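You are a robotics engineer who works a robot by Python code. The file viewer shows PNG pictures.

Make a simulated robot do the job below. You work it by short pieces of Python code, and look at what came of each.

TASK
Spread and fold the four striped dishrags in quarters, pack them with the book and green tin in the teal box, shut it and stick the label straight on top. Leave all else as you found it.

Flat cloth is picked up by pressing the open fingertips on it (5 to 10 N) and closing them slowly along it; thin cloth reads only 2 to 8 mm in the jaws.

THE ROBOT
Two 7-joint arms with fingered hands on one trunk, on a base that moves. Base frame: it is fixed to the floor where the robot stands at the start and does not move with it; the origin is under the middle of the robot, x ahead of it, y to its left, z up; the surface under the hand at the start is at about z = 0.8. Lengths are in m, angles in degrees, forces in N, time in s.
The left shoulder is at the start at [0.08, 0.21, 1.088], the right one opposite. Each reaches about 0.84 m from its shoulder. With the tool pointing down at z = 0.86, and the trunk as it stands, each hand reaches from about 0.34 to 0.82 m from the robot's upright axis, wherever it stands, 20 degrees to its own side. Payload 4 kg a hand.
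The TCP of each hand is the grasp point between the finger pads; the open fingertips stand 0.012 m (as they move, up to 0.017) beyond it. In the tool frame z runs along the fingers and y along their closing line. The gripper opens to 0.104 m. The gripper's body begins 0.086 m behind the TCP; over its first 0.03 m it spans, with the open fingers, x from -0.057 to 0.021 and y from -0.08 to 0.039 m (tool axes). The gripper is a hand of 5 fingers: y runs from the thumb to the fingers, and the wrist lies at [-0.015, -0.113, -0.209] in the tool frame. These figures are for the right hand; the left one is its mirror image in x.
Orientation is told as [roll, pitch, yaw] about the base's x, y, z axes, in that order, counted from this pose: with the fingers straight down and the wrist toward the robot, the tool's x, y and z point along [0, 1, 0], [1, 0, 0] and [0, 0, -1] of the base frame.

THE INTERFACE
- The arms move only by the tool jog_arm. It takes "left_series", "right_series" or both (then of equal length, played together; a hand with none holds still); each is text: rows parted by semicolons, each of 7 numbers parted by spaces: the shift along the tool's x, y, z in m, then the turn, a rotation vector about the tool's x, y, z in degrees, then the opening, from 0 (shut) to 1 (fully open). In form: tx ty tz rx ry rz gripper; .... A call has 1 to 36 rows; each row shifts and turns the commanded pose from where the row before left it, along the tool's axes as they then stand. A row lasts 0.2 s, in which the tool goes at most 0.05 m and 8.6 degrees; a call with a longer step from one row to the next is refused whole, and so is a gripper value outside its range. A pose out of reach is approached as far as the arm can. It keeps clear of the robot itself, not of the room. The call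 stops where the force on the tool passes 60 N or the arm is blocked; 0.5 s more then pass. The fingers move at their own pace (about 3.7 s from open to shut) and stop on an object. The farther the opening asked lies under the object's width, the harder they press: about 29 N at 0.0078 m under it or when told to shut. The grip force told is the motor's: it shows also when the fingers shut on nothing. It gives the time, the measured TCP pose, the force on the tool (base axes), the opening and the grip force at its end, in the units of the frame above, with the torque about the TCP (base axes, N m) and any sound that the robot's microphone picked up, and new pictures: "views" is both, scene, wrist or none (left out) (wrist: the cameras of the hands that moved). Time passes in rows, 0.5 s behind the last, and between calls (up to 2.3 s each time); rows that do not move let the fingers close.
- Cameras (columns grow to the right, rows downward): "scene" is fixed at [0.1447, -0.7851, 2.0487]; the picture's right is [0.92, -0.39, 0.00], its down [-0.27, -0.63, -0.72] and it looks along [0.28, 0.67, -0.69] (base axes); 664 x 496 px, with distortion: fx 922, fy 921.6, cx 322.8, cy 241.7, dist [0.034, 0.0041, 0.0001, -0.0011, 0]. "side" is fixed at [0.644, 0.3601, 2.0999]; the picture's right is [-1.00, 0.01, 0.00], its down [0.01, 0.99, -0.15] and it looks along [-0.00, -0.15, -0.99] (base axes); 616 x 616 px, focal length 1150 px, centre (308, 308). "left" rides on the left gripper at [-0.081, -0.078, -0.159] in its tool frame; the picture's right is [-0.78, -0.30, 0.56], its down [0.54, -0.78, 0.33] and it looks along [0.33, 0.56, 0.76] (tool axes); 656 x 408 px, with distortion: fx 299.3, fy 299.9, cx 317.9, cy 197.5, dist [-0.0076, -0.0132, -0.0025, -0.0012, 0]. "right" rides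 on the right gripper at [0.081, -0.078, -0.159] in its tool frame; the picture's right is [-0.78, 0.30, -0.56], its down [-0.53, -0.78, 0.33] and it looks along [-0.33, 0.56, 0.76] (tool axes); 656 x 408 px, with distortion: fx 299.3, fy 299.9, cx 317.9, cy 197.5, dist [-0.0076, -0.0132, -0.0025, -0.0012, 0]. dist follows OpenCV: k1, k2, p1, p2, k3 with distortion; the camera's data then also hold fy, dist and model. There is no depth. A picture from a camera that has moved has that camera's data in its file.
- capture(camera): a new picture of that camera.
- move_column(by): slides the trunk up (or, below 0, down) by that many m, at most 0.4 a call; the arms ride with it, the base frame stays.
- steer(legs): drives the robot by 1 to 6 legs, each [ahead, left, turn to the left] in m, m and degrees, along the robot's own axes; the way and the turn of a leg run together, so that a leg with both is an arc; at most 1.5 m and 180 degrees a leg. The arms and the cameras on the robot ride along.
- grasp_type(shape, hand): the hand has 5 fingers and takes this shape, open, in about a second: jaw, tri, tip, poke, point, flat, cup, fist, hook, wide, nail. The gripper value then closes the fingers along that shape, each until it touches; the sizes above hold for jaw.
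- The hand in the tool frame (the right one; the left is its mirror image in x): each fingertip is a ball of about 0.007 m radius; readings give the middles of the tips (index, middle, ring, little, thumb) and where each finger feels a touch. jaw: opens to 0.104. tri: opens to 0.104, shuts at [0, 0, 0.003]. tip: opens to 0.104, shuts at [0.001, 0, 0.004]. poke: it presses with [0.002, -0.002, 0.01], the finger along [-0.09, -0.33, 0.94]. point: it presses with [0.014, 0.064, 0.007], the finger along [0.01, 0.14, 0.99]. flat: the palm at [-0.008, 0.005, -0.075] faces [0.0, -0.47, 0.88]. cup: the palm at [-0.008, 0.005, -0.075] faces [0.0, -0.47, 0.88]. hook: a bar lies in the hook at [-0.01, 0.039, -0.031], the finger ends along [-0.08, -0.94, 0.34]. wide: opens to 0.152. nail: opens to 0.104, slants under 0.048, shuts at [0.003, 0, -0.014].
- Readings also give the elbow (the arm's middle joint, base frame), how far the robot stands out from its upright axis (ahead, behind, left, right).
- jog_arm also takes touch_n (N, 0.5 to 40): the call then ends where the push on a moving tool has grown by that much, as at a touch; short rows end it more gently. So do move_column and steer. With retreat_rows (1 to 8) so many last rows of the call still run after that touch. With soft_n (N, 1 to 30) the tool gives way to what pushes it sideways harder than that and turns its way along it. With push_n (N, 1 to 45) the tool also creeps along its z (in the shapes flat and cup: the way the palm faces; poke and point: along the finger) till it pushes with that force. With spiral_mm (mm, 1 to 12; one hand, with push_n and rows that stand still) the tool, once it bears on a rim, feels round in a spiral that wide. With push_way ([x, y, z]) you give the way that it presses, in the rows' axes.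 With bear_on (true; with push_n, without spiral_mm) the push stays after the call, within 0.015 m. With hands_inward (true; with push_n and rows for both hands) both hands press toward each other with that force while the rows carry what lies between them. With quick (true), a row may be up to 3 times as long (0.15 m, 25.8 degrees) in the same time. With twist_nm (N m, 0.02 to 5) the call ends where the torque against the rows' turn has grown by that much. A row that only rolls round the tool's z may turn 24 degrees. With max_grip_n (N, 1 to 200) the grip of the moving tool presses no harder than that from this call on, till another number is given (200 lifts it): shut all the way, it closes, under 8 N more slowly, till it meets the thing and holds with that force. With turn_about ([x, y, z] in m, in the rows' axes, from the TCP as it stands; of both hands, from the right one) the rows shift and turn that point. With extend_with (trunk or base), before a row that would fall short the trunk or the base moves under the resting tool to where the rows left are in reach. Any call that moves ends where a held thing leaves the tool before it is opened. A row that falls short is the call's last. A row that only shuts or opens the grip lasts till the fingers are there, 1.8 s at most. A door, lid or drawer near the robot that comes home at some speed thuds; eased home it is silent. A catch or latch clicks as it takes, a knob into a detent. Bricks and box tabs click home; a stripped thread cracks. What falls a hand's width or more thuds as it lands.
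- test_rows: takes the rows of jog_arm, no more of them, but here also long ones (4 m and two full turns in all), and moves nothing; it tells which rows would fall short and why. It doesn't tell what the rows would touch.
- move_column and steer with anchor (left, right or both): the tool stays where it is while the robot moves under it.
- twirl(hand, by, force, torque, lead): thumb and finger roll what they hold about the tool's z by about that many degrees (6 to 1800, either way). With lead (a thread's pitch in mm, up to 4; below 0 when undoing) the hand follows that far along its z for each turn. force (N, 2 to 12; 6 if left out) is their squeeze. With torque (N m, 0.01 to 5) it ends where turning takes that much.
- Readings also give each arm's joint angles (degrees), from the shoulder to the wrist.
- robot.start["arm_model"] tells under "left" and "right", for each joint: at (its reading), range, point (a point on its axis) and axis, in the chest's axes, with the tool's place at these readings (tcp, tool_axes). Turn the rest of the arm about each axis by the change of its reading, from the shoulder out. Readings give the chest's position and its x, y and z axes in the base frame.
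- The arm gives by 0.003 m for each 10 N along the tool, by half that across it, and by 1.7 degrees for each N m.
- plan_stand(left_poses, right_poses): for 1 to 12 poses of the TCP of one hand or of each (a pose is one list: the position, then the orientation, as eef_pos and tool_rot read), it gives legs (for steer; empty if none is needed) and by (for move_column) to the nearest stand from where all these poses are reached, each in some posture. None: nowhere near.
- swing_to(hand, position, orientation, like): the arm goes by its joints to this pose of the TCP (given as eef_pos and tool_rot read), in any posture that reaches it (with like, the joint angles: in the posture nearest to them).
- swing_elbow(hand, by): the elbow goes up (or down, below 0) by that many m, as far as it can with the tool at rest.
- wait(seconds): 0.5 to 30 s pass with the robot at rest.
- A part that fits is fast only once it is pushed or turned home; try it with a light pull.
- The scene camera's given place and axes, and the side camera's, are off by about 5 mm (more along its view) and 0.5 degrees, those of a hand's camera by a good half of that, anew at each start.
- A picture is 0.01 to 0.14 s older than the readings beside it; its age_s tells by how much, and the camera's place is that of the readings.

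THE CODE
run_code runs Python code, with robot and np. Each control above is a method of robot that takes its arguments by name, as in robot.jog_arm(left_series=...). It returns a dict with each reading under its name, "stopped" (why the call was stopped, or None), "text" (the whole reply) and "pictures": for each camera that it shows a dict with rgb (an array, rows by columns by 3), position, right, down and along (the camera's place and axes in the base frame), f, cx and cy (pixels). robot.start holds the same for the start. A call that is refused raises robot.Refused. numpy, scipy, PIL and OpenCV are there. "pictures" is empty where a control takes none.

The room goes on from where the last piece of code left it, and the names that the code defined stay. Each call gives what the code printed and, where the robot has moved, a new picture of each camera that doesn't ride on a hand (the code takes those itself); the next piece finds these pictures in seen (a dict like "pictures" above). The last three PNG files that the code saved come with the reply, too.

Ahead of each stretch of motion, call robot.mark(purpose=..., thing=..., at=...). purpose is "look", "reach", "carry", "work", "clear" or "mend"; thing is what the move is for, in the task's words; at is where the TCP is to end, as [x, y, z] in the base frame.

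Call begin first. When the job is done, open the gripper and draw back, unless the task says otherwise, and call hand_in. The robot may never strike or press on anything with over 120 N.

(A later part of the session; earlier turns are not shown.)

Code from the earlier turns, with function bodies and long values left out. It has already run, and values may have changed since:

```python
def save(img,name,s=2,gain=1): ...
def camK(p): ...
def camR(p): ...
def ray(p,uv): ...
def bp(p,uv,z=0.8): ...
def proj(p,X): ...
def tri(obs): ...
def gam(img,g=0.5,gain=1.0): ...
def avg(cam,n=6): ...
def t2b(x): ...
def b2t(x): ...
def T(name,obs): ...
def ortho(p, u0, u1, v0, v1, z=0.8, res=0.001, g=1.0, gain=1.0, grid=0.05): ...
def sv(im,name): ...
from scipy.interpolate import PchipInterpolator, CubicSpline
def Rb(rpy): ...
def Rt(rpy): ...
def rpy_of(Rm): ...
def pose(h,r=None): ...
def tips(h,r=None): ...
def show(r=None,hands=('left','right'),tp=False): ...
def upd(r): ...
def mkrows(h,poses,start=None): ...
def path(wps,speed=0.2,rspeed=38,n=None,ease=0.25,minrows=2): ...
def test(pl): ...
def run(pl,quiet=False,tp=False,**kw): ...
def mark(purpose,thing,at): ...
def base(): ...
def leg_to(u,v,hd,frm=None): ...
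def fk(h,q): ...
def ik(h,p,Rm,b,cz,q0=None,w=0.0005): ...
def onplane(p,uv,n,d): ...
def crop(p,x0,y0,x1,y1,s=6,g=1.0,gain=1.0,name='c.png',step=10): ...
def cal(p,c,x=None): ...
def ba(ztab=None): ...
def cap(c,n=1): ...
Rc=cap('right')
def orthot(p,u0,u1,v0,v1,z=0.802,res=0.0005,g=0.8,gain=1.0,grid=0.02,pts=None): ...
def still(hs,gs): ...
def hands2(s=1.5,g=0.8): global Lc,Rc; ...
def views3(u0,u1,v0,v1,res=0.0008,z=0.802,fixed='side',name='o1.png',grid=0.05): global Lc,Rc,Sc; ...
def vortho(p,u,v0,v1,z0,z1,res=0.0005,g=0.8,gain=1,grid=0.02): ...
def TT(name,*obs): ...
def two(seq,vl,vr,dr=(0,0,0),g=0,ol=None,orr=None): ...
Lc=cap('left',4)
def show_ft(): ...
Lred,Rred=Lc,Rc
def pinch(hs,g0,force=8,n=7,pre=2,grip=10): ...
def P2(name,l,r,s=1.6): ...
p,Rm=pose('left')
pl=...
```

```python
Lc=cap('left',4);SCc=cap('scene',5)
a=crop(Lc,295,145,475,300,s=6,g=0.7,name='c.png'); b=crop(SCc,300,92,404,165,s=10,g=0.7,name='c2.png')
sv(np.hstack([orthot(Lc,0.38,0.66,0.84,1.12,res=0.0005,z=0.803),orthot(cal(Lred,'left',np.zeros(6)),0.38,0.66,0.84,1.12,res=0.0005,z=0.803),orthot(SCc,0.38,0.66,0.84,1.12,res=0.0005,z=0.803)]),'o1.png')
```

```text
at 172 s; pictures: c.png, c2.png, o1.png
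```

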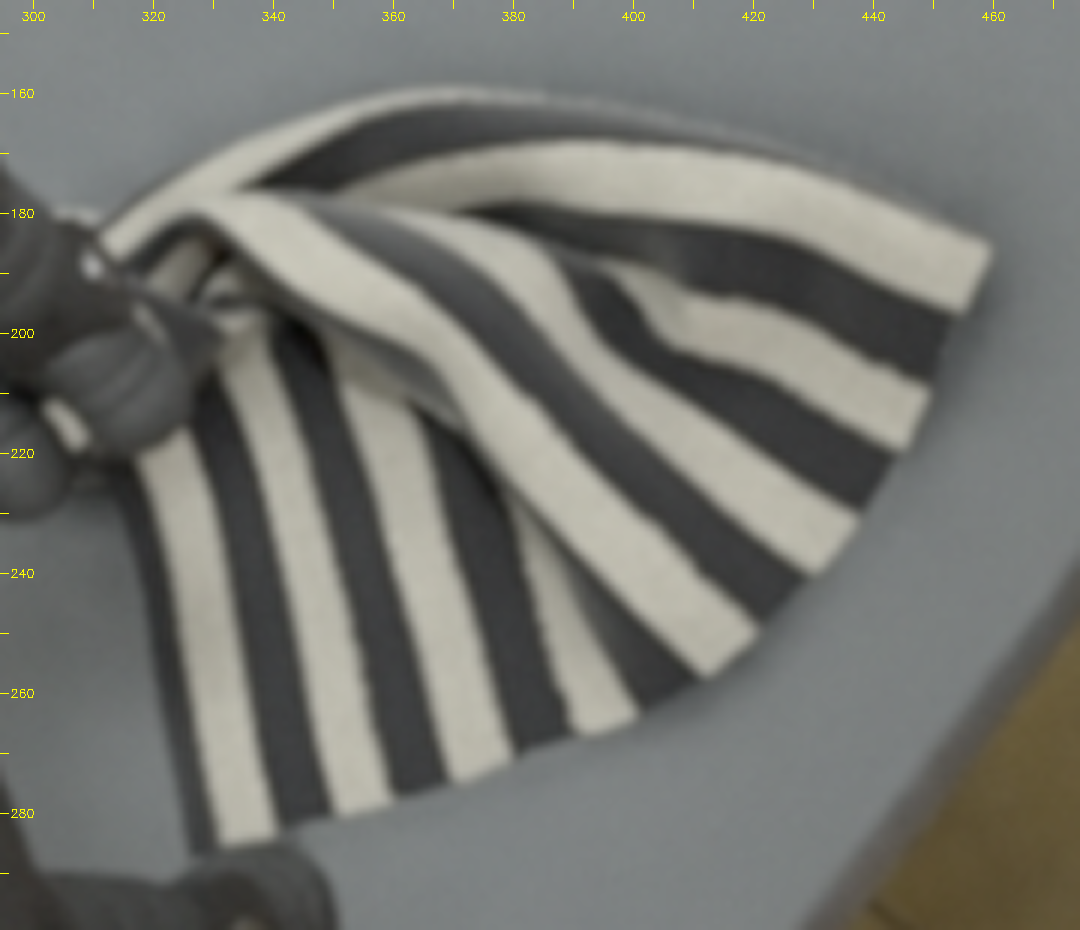

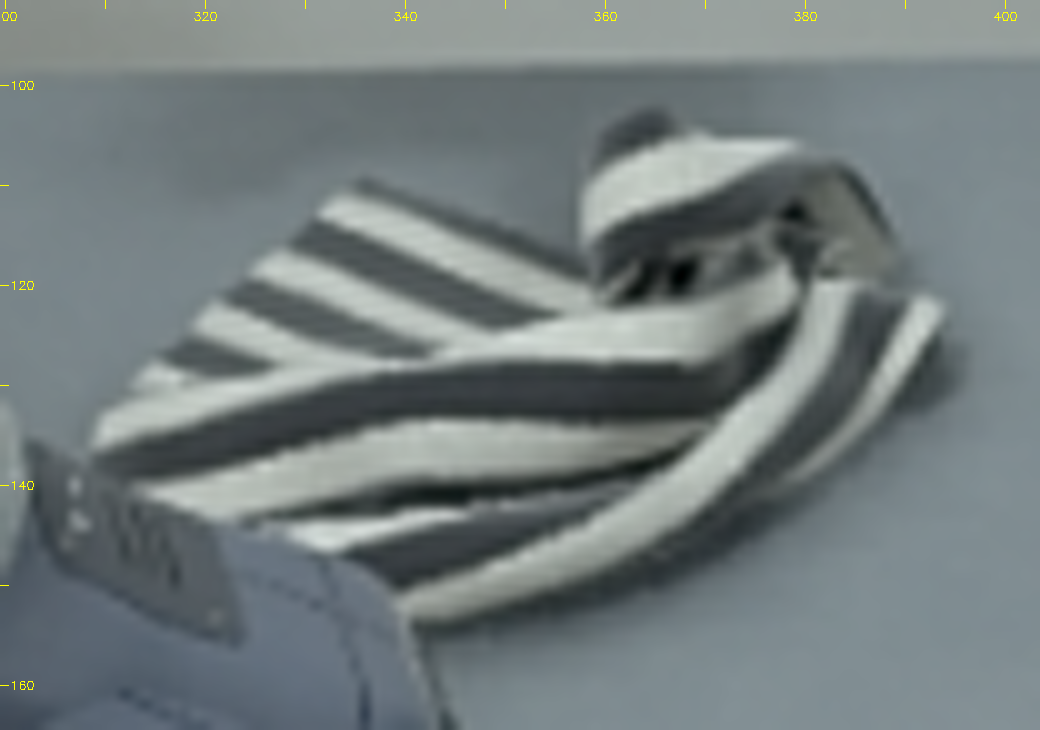

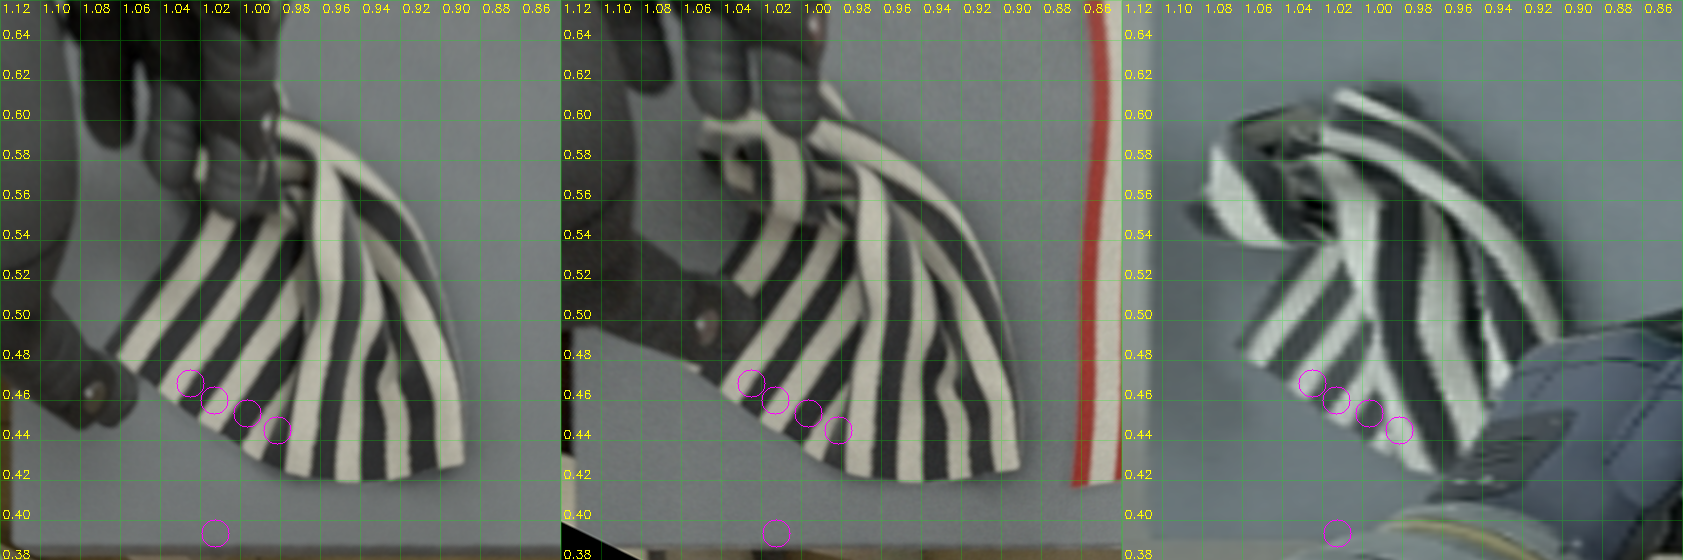

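```python
mark('reach','black striped dishrag',(0.498,1.032,0.814))
r=upd(robot.steer(legs=[leg_to(-0.02,0.94,0)],anchor='left')); show()
pl=path({'left':[((0.475,1.03,0.89),(0,-2,-33),0.42),((0.495,1.033,0.845),(0,-2,-35),0.41)]},speed=0.12)
test(pl);run(pl,tp=True)
hands2(1.3)
views3(0.42,0.60,0.94,1.11,res=0.00035,z=0.803,fixed='scene',name='o0.png',grid=0.02)
```

```text
t 176.8 stopped: None | base [-0.0188  0.9401] -0.2 chest z 1.2307
  left [0.4215 0.9981 0.9607] [  0.3   0.4 -25.6] F [-1.1  1.7 -0.5] w 0.0456 gf 0.1 q [ 41  72 -93 116  44 -72  52] elb [0.26 1.35 1.14]
  right [0.4323 0.7233 0.9998] [ 0.2  0.1 11.1] F [-0.5  0.5 -0.9] w 0.0336 gf 0.0 q [ 69  84 -92 120  59 -64  45] elb [0.15 0.44 1.2 ]
TEST 8 rows: every row is in reach
left fingertips at the last pose, as now bent (base frame): [[0.848, 0.754, 0.842], [0.863, 0.763, 0.842], [0.877, 0.773, 0.846], [0.891, 0.78, 0.858], [0.82, 0.808, 0.841]]
t 178.9 stopped: None | base [-0.0188  0.9401] -0.2 chest z 1.2299
  left [0.495  1.0339 0.8451] [  0.2  -2.  -35. ] F [-0.9 -0.   0.9] w 0.0431 gf 0.0 q [  46   64 -105   92   46  -41   26] elb [0.24 1.36 1.1 ]
    tips [[0.5147, 1.0135, 0.8418], [0.5255, 1.0256, 0.8422], [0.5344, 1.0387, 0.8458], [0.5445, 1.0517, 0.8589], [0.4703, 1.0512, 0.8405]]
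  > left joints allow a turn about the tool's z of: [160.0, -170.0]
at 179 s; pictures: scene, side, hands.png, o0.png
```

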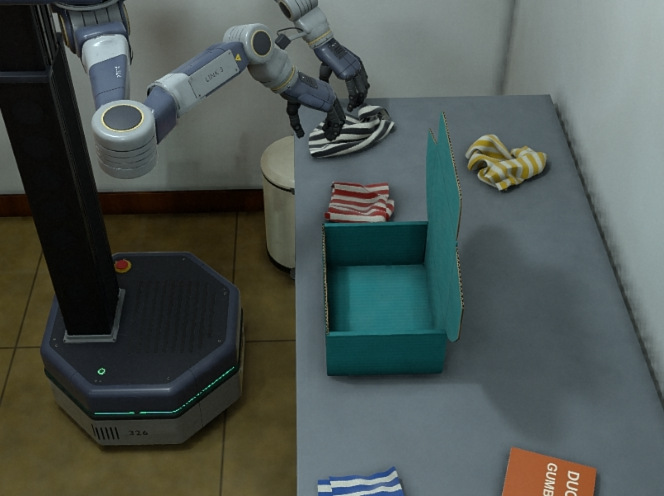

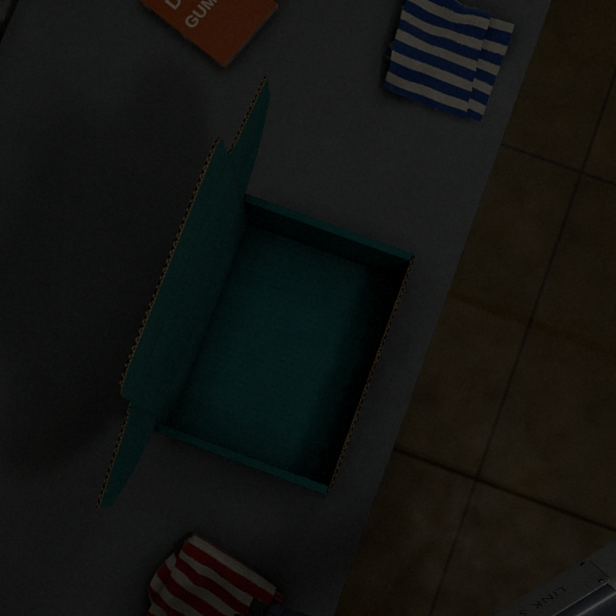

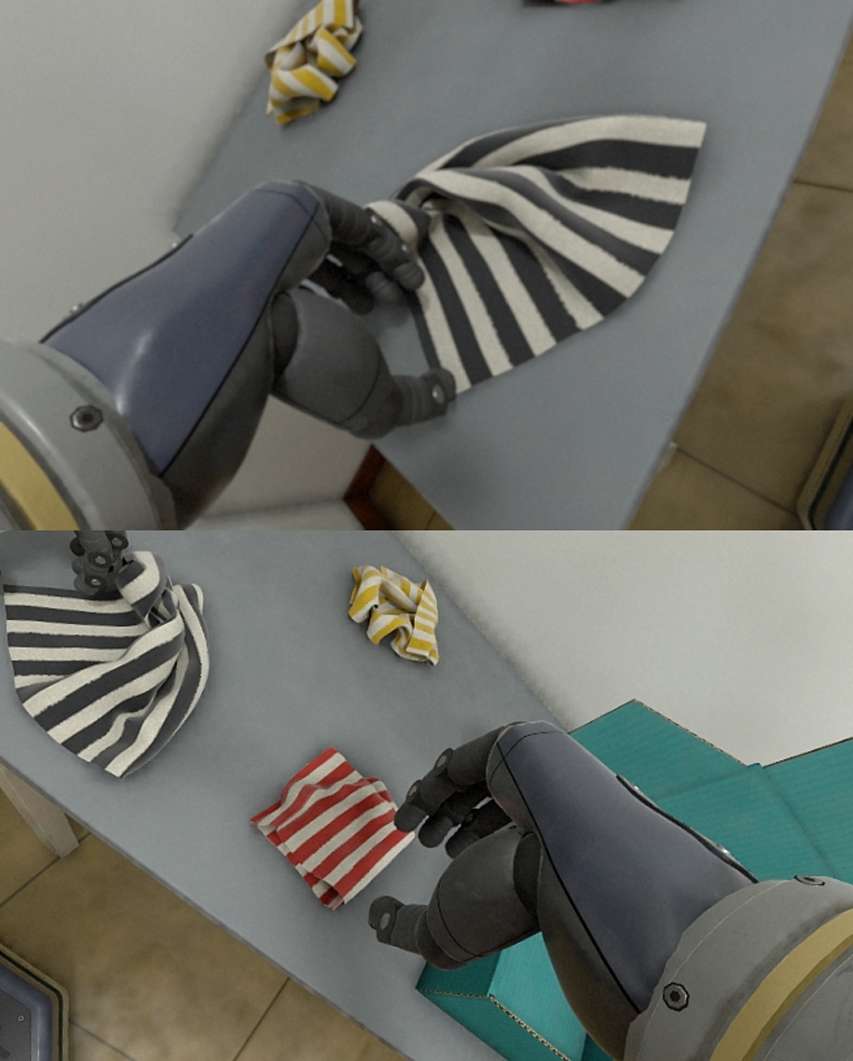

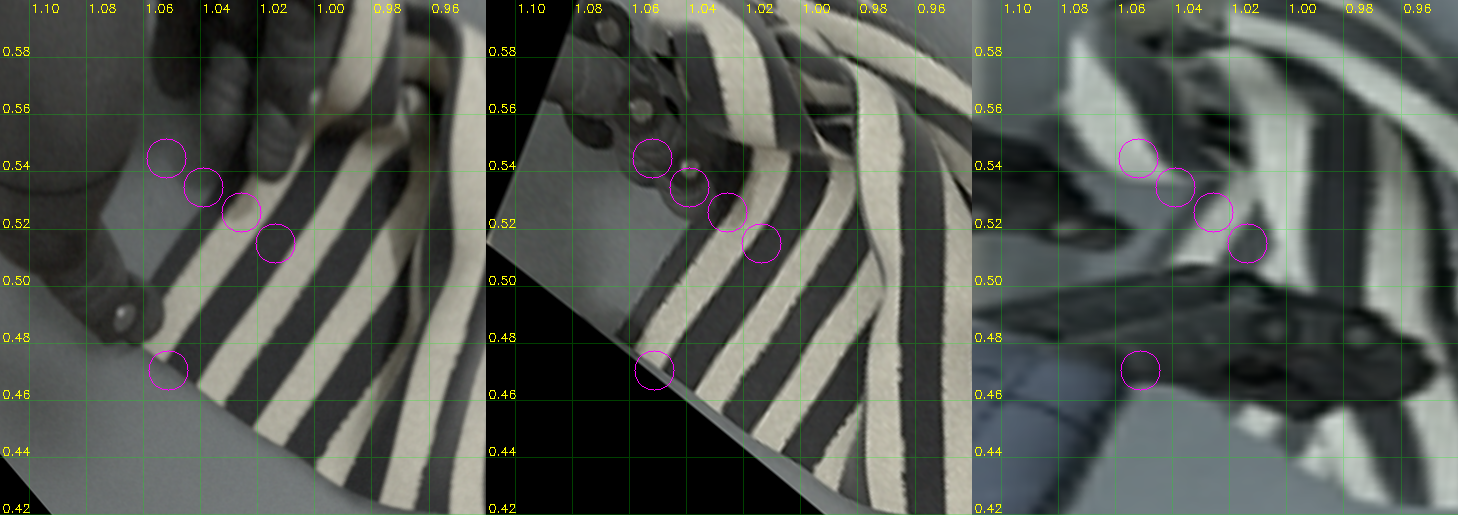

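```python
pl=path({'left':[((0.4955,1.030,0.814),(0,-2,-37),0.41)]},speed=0.06)
run(pl,quiet=True)
pinch(('left',),0.41,force=7,n=7)
hands2(1.6)
```

```text
t 183.4 stopped: None | base [-0.0188  0.9401] -0.2 chest z 1.2299
  left [0.4959 1.0278 0.811 ] [ -0.3  -2.5 -36.8] F [-1.2  0.2  6.7] w 0.0137 gf 9.8 q [  45   61 -107   87   46  -36   23] elb [0.23 1.35 1.09]
    tips [[0.5002, 1.0183, 0.8083], [0.5132, 1.0292, 0.8085], [0.5187, 1.0443, 0.8104], [0.5289, 1.0553, 0.8226], [0.4898, 1.0315, 0.8103]]
  > left_mean force: [-1.26, 0.89, 6.19]
  > right_mean force: [-0.34, 0.43, -0.35]
  > left joints allow a turn about the tool's z of: [10.0, -180.0]
at 183 s; pictures: scene, side, hands.png
```

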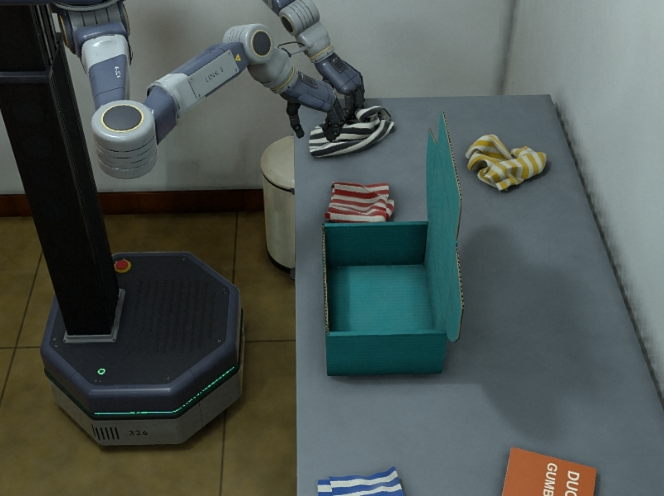

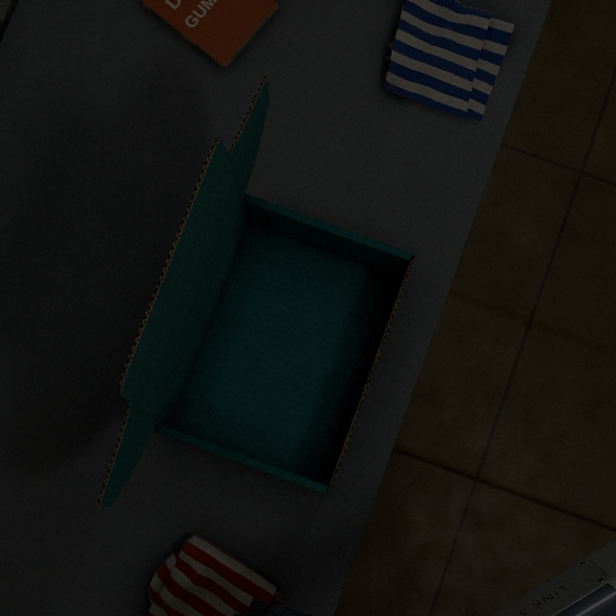

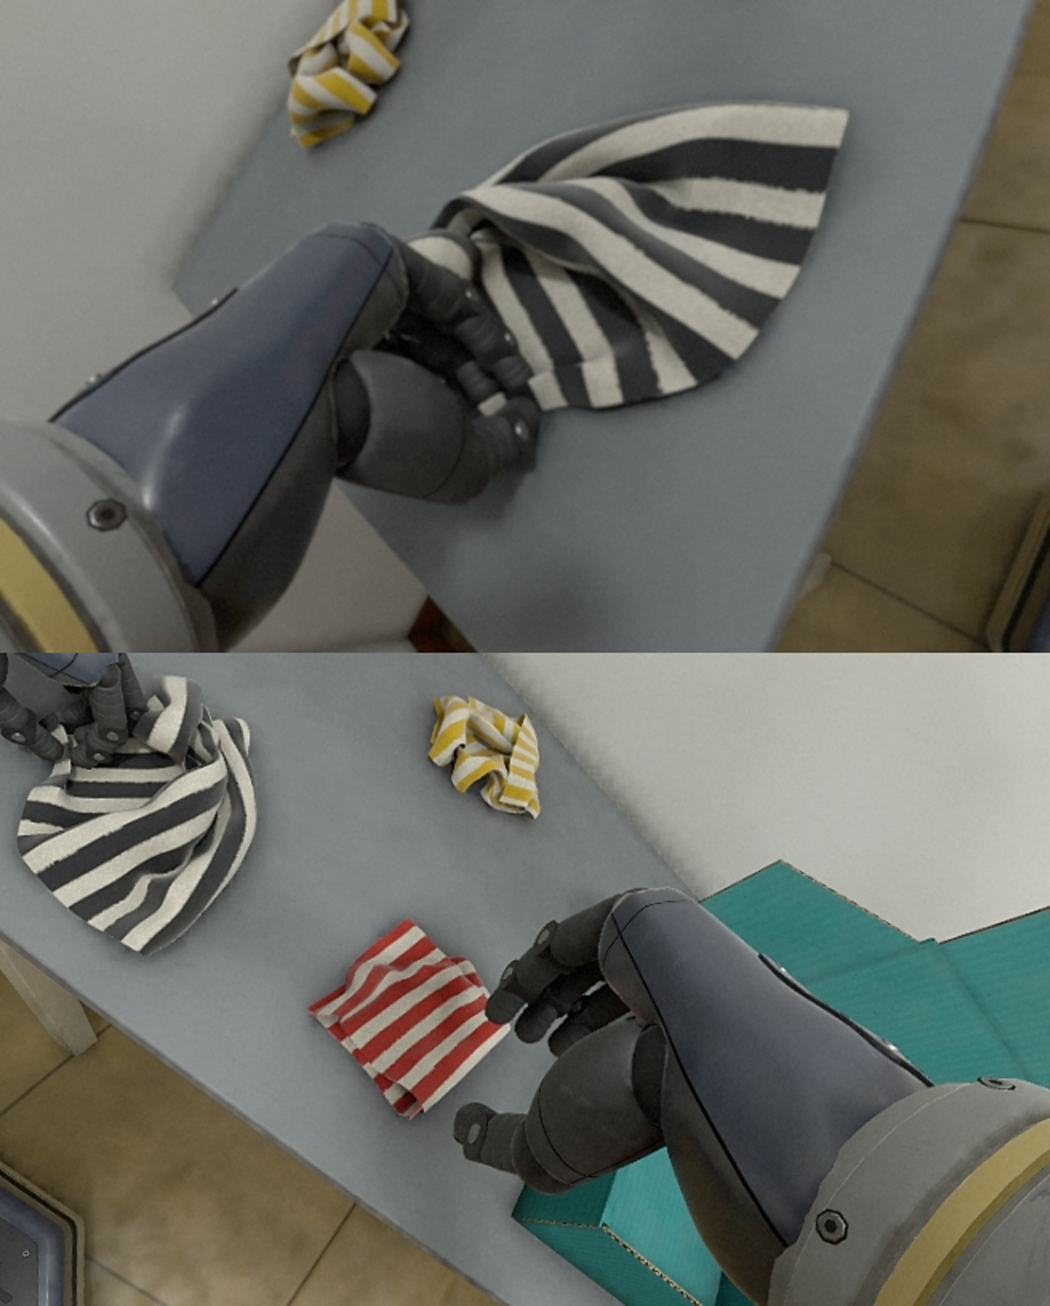

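```python
mark('work','spread the black striped dishrag',(0.52,1.04,1.18))
pl=path({'left':[((0.497,1.025,0.88),(0,-2,-34),0),((0.51,1.02,1.03),(0,-8,-18),0),((0.53,1.04,1.18),(0,-15,-8),0)],
         'right':[((0.435,0.73,1.0),(8,0,10),0.36),((0.45,0.77,0.995),(32,0,6),0.5),((0.47,0.82,0.985),(55,0,0),0.6)]},speed=0.13)
test(pl);run(pl,tp=True)
hands2(1.6)
```

```text
TEST 20 rows: every row is in reach
left fingertips at the last pose, as now bent (base frame): [[0.879, 0.766, 1.176], [0.89, 0.779, 1.177], [0.893, 0.795, 1.179], [0.9, 0.809, 1.191], [0.867, 0.777, 1.174]]
right fingertips at the last pose, as now bent (base frame): [[0.76, 0.591, 0.987], [0.757, 0.582, 0.974], [0.753, 0.569, 0.962], [0.748, 0.552, 0.957], [0.712, 0.605, 0.983]]
t 187.9 stopped: None | base [-0.0188  0.9401] -0.2 chest z 1.23
  left [0.5322 1.0391 1.1768] [  0.5 -14.6  -8.4] F [-1.9  1.1  1.2] w 0.0003 gf 9.9 q [ 37  95 -67 103  57 -82  55] elb [0.29 1.35 1.25]
    tips [[0.54, 1.0321, 1.1741], [0.5419, 1.0488, 1.1747], [0.5373, 1.0662, 1.1774], [0.5379, 1.0804, 1.1896], [0.5265, 1.039, 1.1727]]
  right [0.4702 0.8205 0.9847] [54.7  0.1  0. ] F [ 0.4  0.1 -2.1] w 0.061 gf 0.1 q [ 76  52 -93 104  82 -39  34] elb [0.1  0.49 1.05]
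    tips [[0.5065, 0.8272, 0.9873], [0.508, 0.8178, 0.9737], [0.5089, 0.8043, 0.9608], [0.51, 0.786, 0.9566], [0.4314, 0.8232, 0.9829]]
  > left joints allow a turn about the tool's z of: [150.0, -70.0]
  > right joints allow a turn about the tool's z of: [160.0, -170.0]
  off goal left [ 0.0022 -0.0009 -0.0032]
at 188 s; pictures: scene, side, hands.png
```

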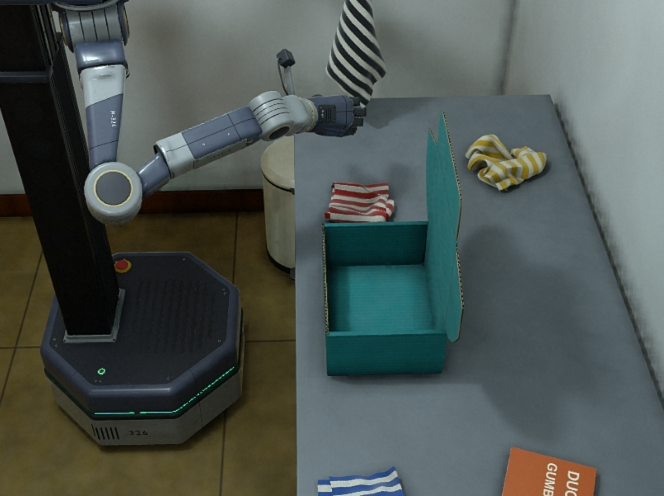

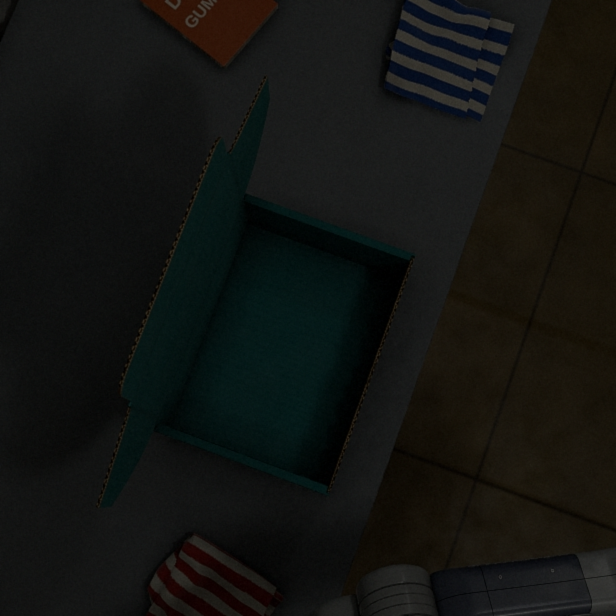

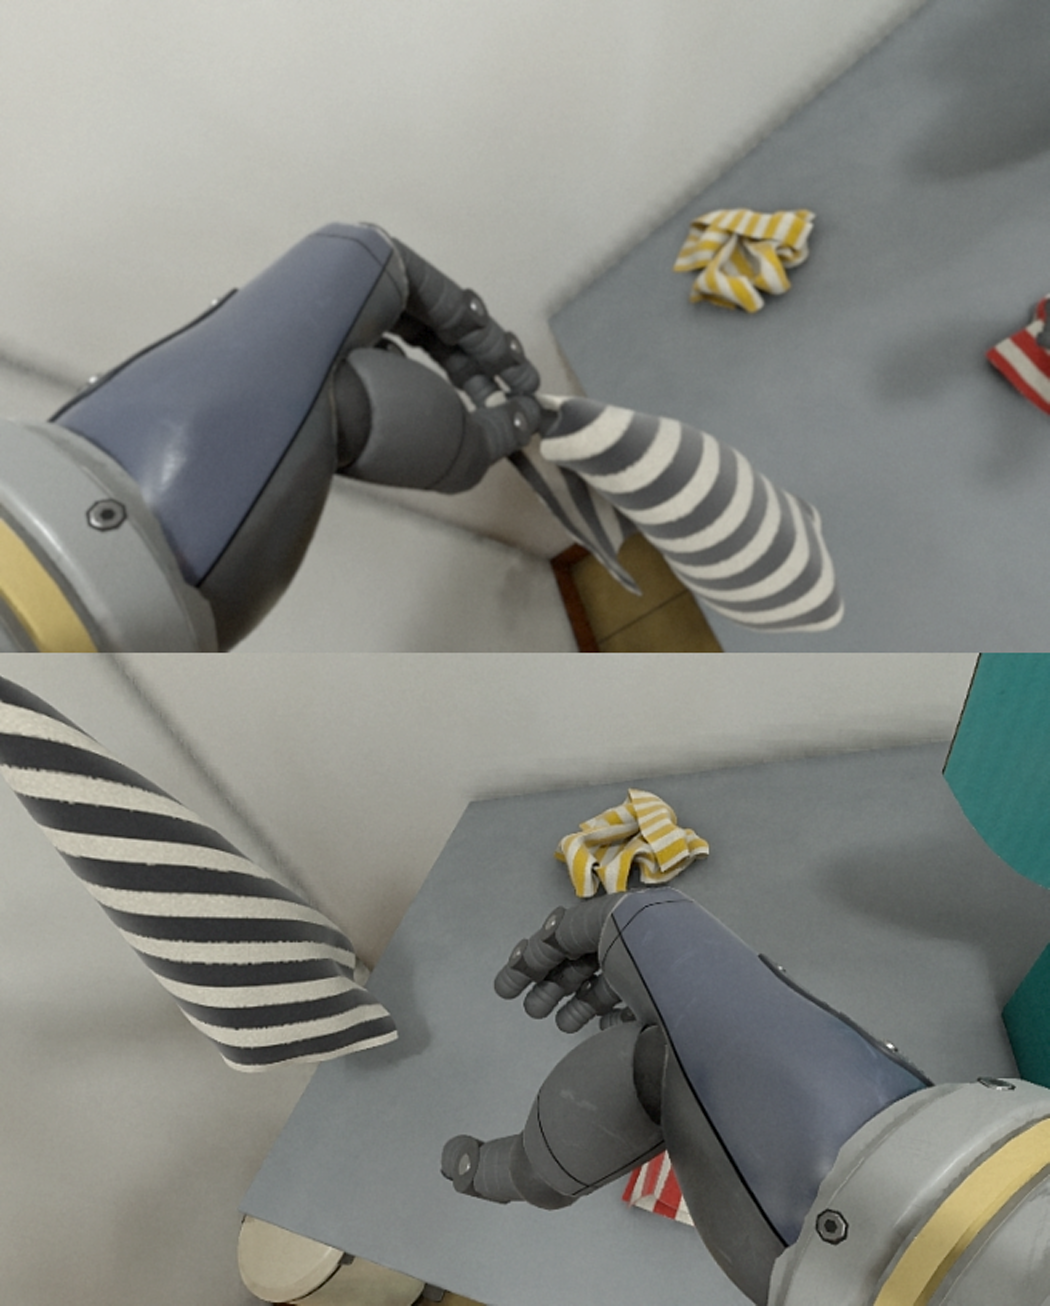

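```python
Lc=cap('left',3);Rc=cap('right',2);SCc=cap('scene',3)
a=crop(Lc,300,230,550,408,s=5,g=0.7,name='c.png'); b=crop(Rc,80,130,280,290,s=5,g=0.7,name='c2.png'); crop(SCc,305,0,405,120,s=8,g=0.7,name='c3.png');
```

```text
at 191 s; pictures: c.png, c2.png, c3.png
```

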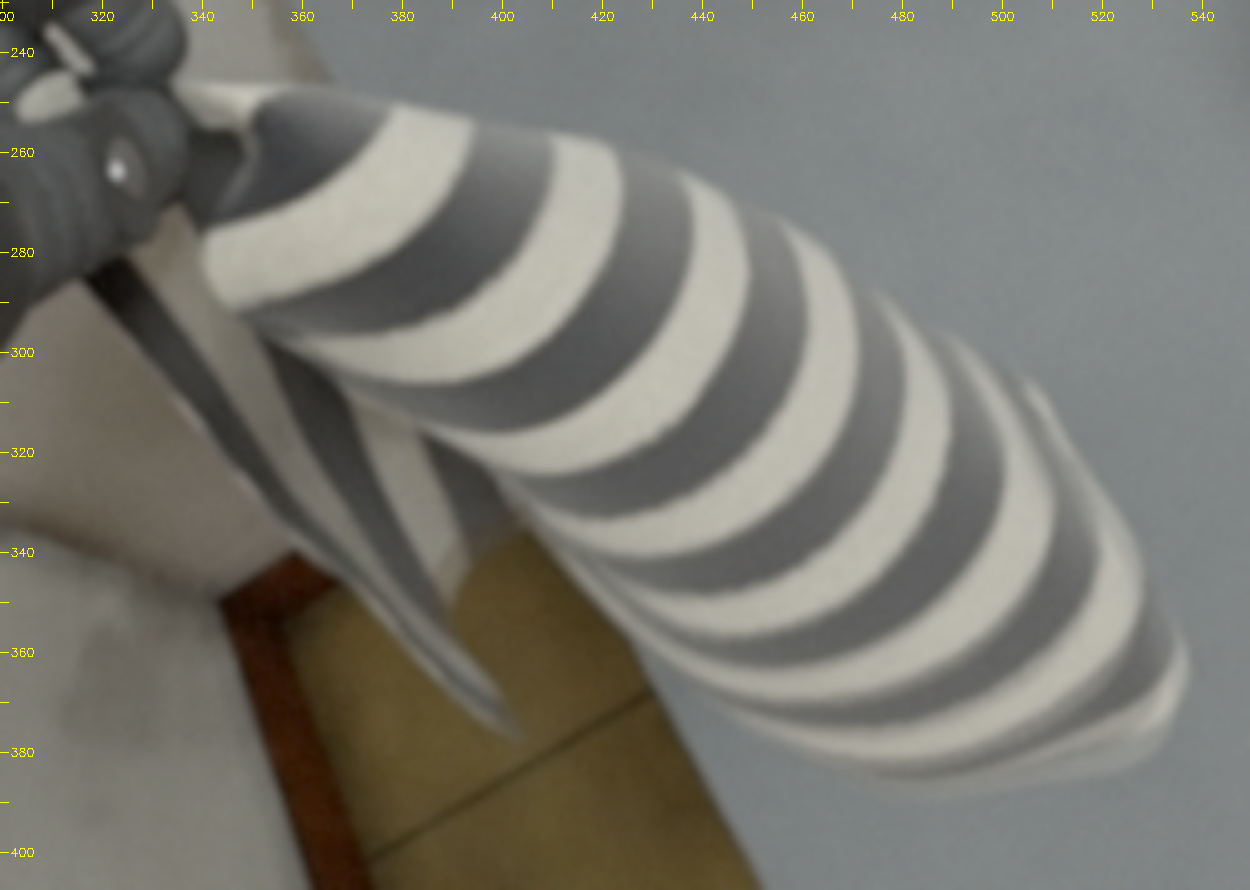

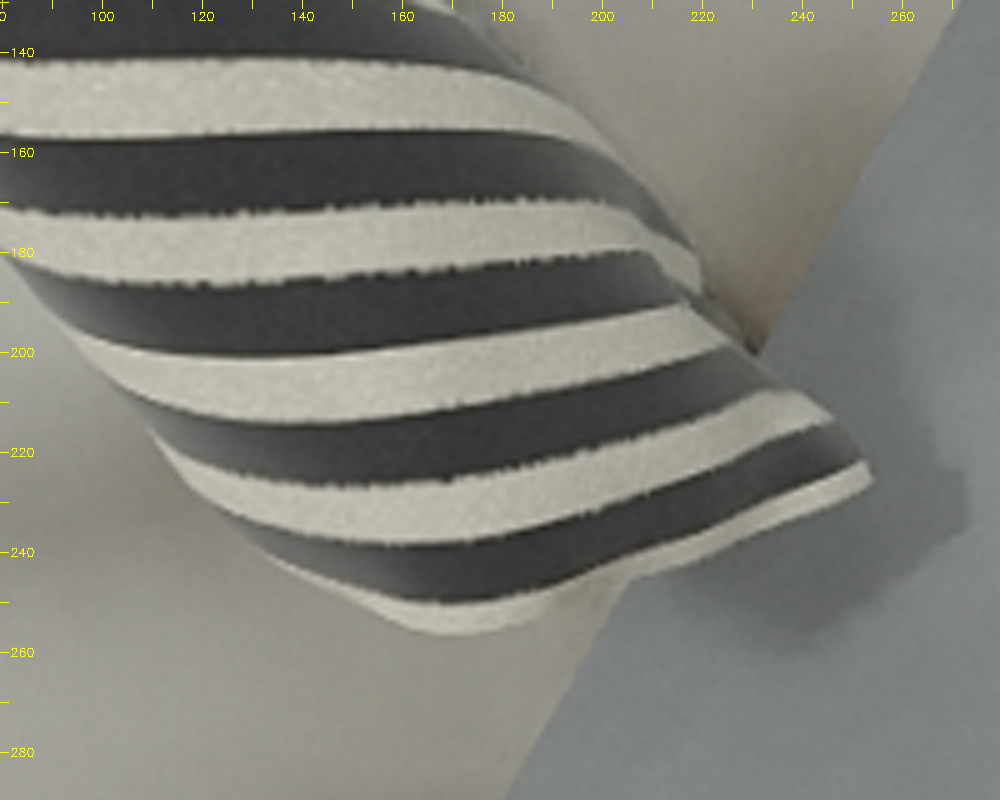

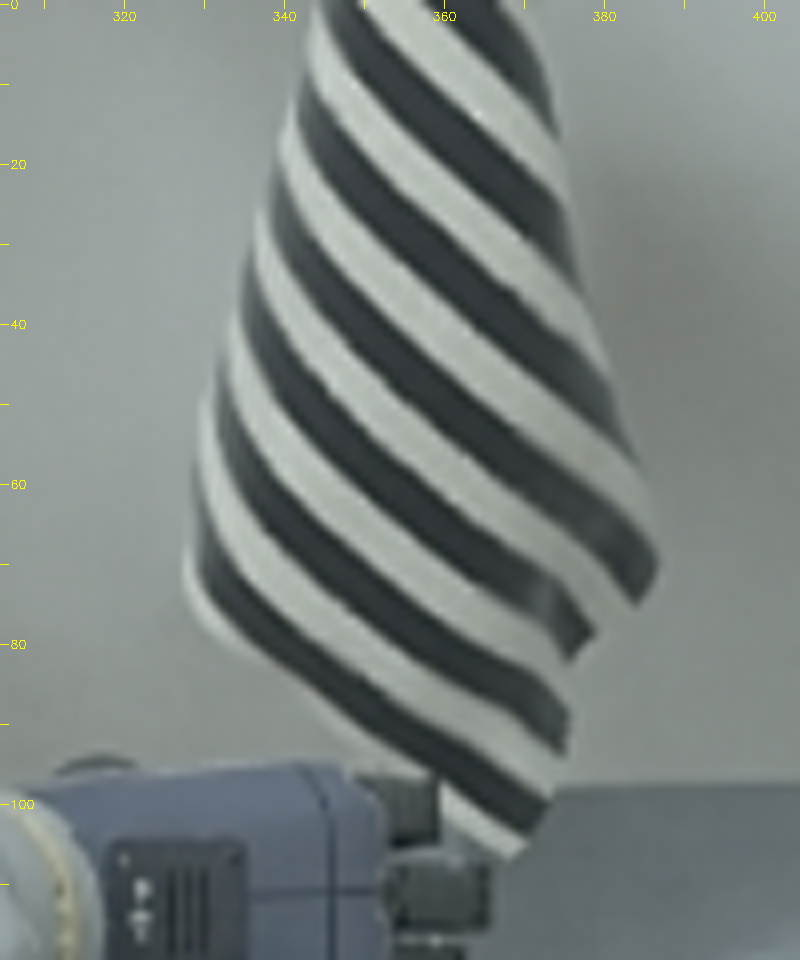

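```python
C=TT('C',(Rc,(254,225)),(SCc,(368,107)),(Lc,(505,305)))
def curve(pts,n=200):
    pts=np.array(pts,float); d=np.r_[0,np.cumsum(np.linalg.norm(np.diff(pts,axis=0),axis=1))]
    return CubicSpline(d,pts)(np.linspace(0,d[-1],n))
cr=curve([(254,225),(230,235),(205,245),(185,254),(170,257),(158,255),(145,247),(130,237)],14)
cl=curve([(505,305),(525,335),(537,362),(535,374),(525,381),(505,386),(488,389),(470,383),(450,372)])
prev=C;s=0
for a in cr:
    best=min(((sum(np.abs(e).sum() for e in tri([(Rc,a),(Lc,b)])[1]),i) for i,b in enumerate(cl)))
    X=b2t(tri([(Rc,a),(Lc,cl[best[1]])])[0]); s+=np.linalg.norm(X-prev); prev=X
    print(np.round(a),np.round(cl[best[1]]),round(best[0],1),X,round(s,3),np.round(proj(SCc,t2b(X))[0]))
A=pose('left')[0]
o=b2t(Lc['position']);d=b2t(ray(Lc,(404,378))[0])
for t in np.arange(0.3,0.46,0.02): print('D?',o+d*t,np.linalg.norm(o+d*t-A))
```

```text
C [0.5513 0.9741 0.8726] [[0.9, 1.4], [-1.1, -0.3], [-2.5, -2.2]]
[254. 225.] [505. 305.] 4.9 [0.5484 0.973  0.8767] 0.005 [366. 105.]
[244. 229.] [507. 309.] 0.1 [0.5376 0.9752 0.8863] 0.02 [361. 101.]
[235. 233.] [512. 317.] 0.3 [0.5251 0.9768 0.8964] 0.036 [355.  97.]
[225. 237.] [517. 324.] 0.1 [0.5134 0.9774 0.907 ] 0.052 [350.  93.]
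[215. 241.] [523. 332.] 0.4 [0.502  0.9777 0.9169] 0.067 [344.  89.]
[206. 245.] [528. 339.] 0.6 [0.492  0.9783 0.9254] 0.08 [340.  86.]
[196. 249.] [533. 348.] 0.3 [0.4822 0.9798 0.932 ] 0.092 [335.  83.]
[187. 253.] [464. 379.] 0.2 [0.5039 1.0689 0.8641] 0.206 [343.  86.]
[177. 256.] [537. 365.] 0.2 [0.467  0.9863 0.9431] 0.326 [328.  77.]
[166. 257.] [536. 372.] 0.0 [0.4619 0.9905 0.9499] 0.336 [325.  73.]
[156. 254.] [535. 375.] 0.0 [0.4591 0.9927 0.9594] 0.346 [324.  69.]
[147. 249.] [536. 372.] 0.0 [0.4579 0.9901 0.9723] 0.359 [323.  64.]
[139. 242.] [537. 369.] 0.0 [0.4574 0.9874 0.9846] 0.372 [323.  60.]
[130. 237.] [478. 387.] 0.2 [0.4711 1.0403 0.9623] 0.431 [329.  55.]
D? [0.4864 1.0755 1.038 ] 0.15060132411858815
D? [0.492  1.0822 1.02  ] 0.16751705050015586
D? [0.4975 1.0888 1.002 ] 0.18504908967695993
D? [0.5031 1.0955 0.9839] 0.20303785108267713
D? [0.5086 1.1022 0.9659] 0.22137202251926752
D? [0.5141 1.1089 0.9479] 0.23997244786906452
D? [0.5197 1.1155 0.9299] 0.2587817209894676
D? [0.5252 1.1222 0.9119] 0.2777574166431392
D? [0.5308 1.1289 0.8938] 0.2968676234995495
at 191 s; pictures: none, as the robot has not moved
```

```python
mark('reach','black striped dishrag',(0.565,0.955,0.97))
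pl=path({'left':[((0.59,0.99,1.185),(0,-15,10),0),((0.625,0.925,1.19),(0,-15,30),0)],
         'right':[((0.465,0.85,0.99),(66,0,-25),0.55),((0.485,0.89,0.995),(75,0,-50),0.5)]},speed=0.07,rspeed=22)
test(pl)
for h in pl: print(h,ik(h,pl[h][-1][0],pl[h][-1][1],base(),1.23)[:3])
```

```text
TEST 17 rows: every row is in reach
left fingertips at the last pose, as now bent (base frame): [[0.928, 0.631, 1.188], [0.924, 0.647, 1.189], [0.915, 0.662, 1.191], [0.911, 0.678, 1.203], [0.913, 0.633, 1.187]]
right fingertips at the last pose, as now bent (base frame): [[0.792, 0.619, 1.0], [0.788, 0.617, 0.984], [0.78, 0.614, 0.968], [0.766, 0.607, 0.957], [0.765, 0.69, 0.995]]
left (array([  -9.3041,   99.0655,  -75.1755,   51.7417,   34.5348, -102.1642,   77.5312]), np.float64(1.0978270878951506e-05), np.float64(0.0030607202609933444))
right (array([  70.4451,   22.2622, -117.951 ,  113.0728,  -46.8422,  -56.1106,  147.8711]), np.float64(2.853792502005906e-05), np.float64(0.00921263127878641))
at 191 s; pictures: scene, side
```

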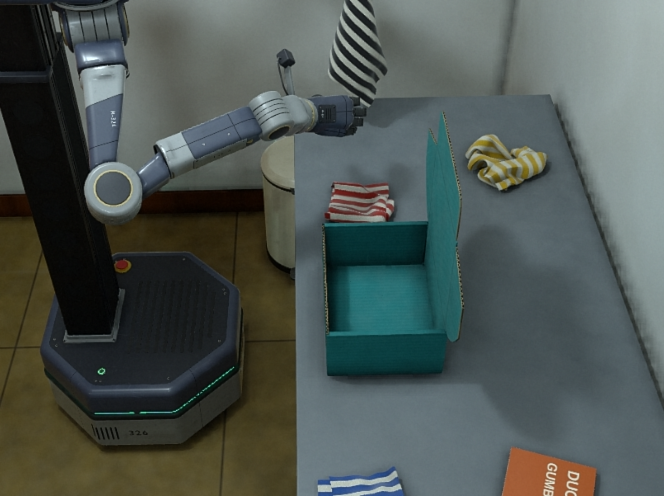

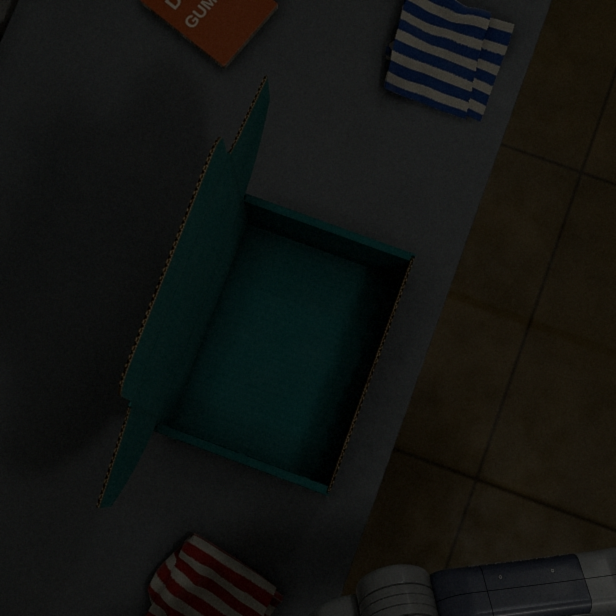

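```python
run(pl,tp=True)
hands2(1.6)
```

```text
t 195.1 stopped: None | base [-0.0188  0.9401] -0.2 chest z 1.2305
  left [0.6246 0.9249 1.191 ] [  0.  -15.   30.1] F [-1.2  2.8  0.6] w 0.0003 gf 10.2 q [  -9  103  -83   52   43 -100   80] elb [0.35 1.12 1.3 ]
    tips [[0.6351, 0.9242, 1.1884], [0.6262, 0.9385, 1.1889], [0.6117, 0.9493, 1.1914], [0.6033, 0.9608, 1.2034], [0.6207, 0.9218, 1.1879]]
  right [0.4849 0.8893 0.9954] [ 75.4   0.  -50.1] F [-0.4  0.8 -3. ] w 0.0521 gf 0.0 q [ 101   11 -138  113  -49  -45  137] elb [0.03 0.66 0.94]
    tips [[0.5108, 0.8678, 1.0], [0.5068, 0.8642, 0.9838], [0.5009, 0.8586, 0.9687], [0.4903, 0.8478, 0.9569], [0.464, 0.9166, 0.9951]]
  > left joints allow a turn about the tool's z of: [130.0, -40.0]
  > right joints allow a turn about the tool's z of: [80.0, -210.0]
at 196 s; pictures: scene, side, hands.png
```

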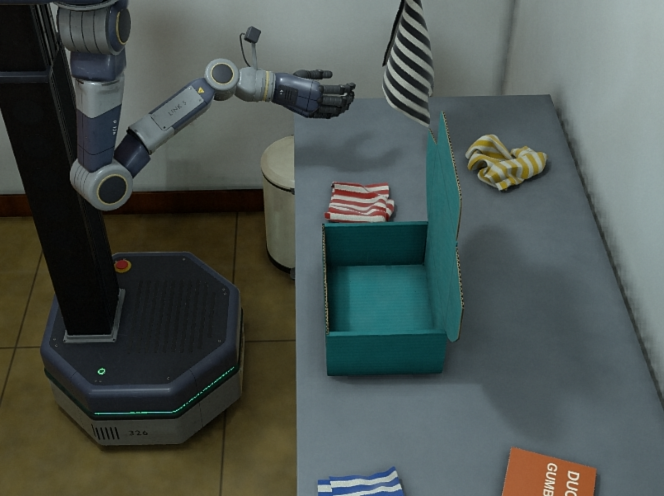

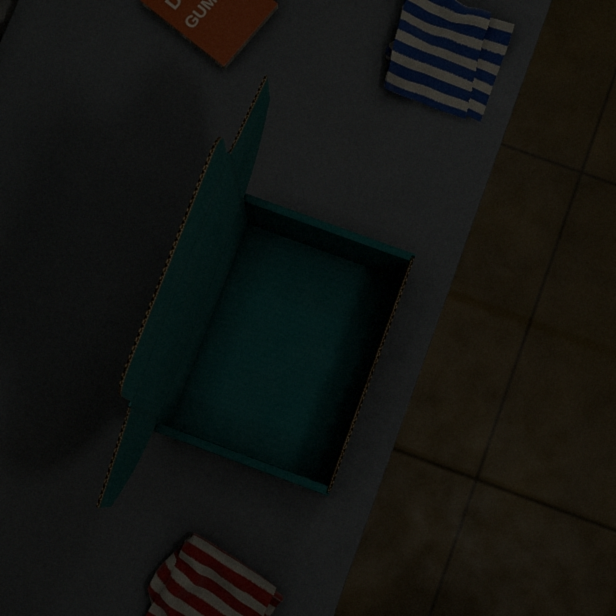

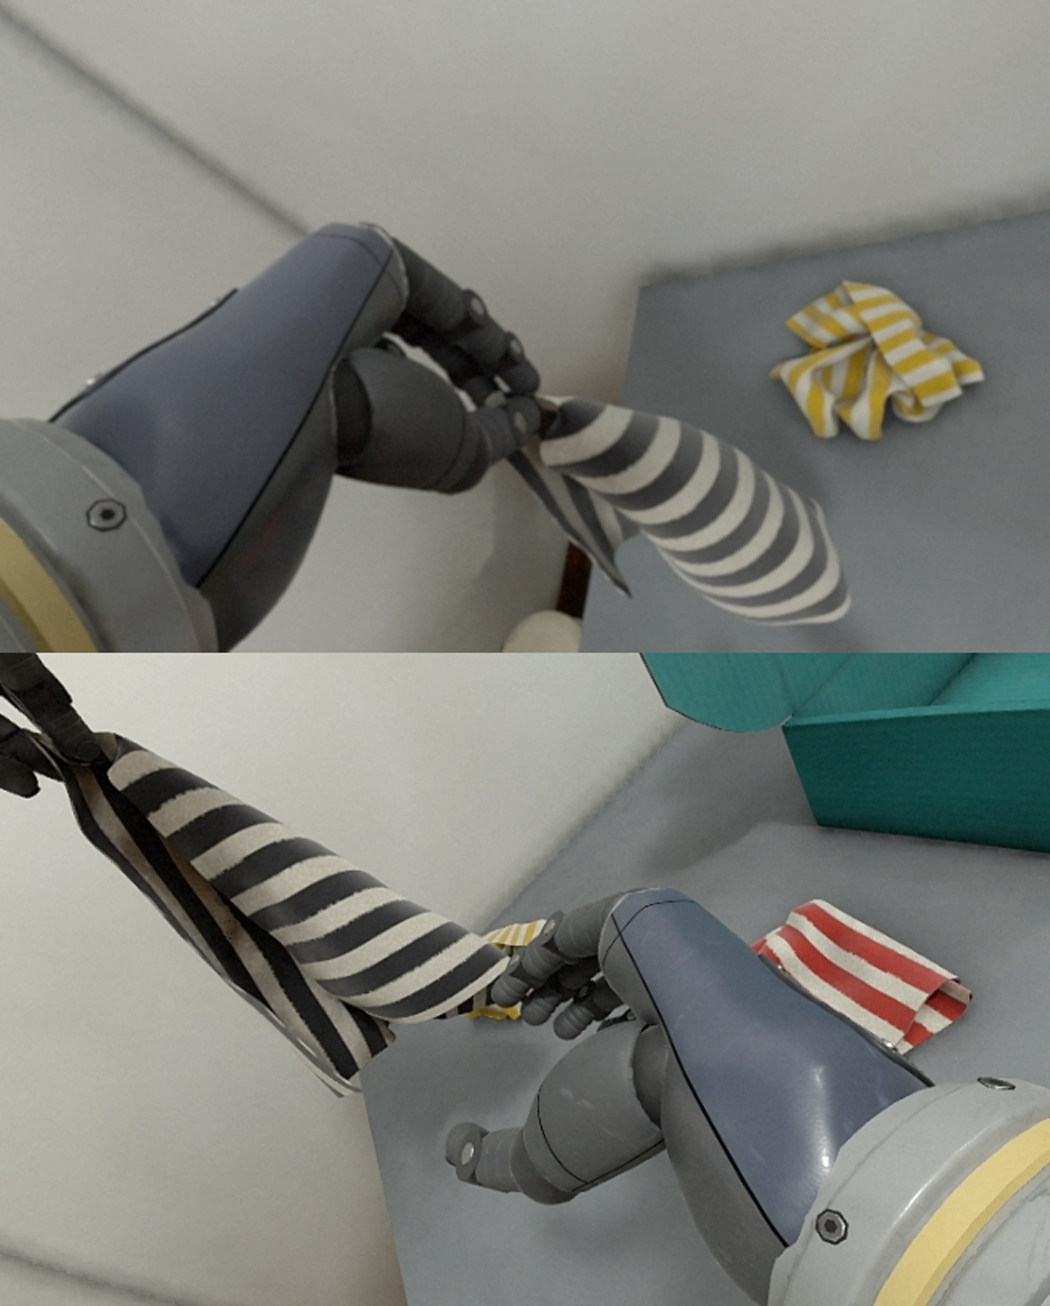

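```python
Lc=cap('left',2);Rc=cap('right',2);SCc=cap('scene',3)
a=crop(Lc,340,290,460,408,s=6,g=0.7,name=None); b=crop(Rc,150,180,300,298,s=6,g=0.5,name=None); sv(np.hstack([a,b]),'c.png'); crop(SCc,360,0,460,140,s=6,g=0.7,name='c3.png');
```

```text
at 199 s; pictures: c.png, c3.png
```

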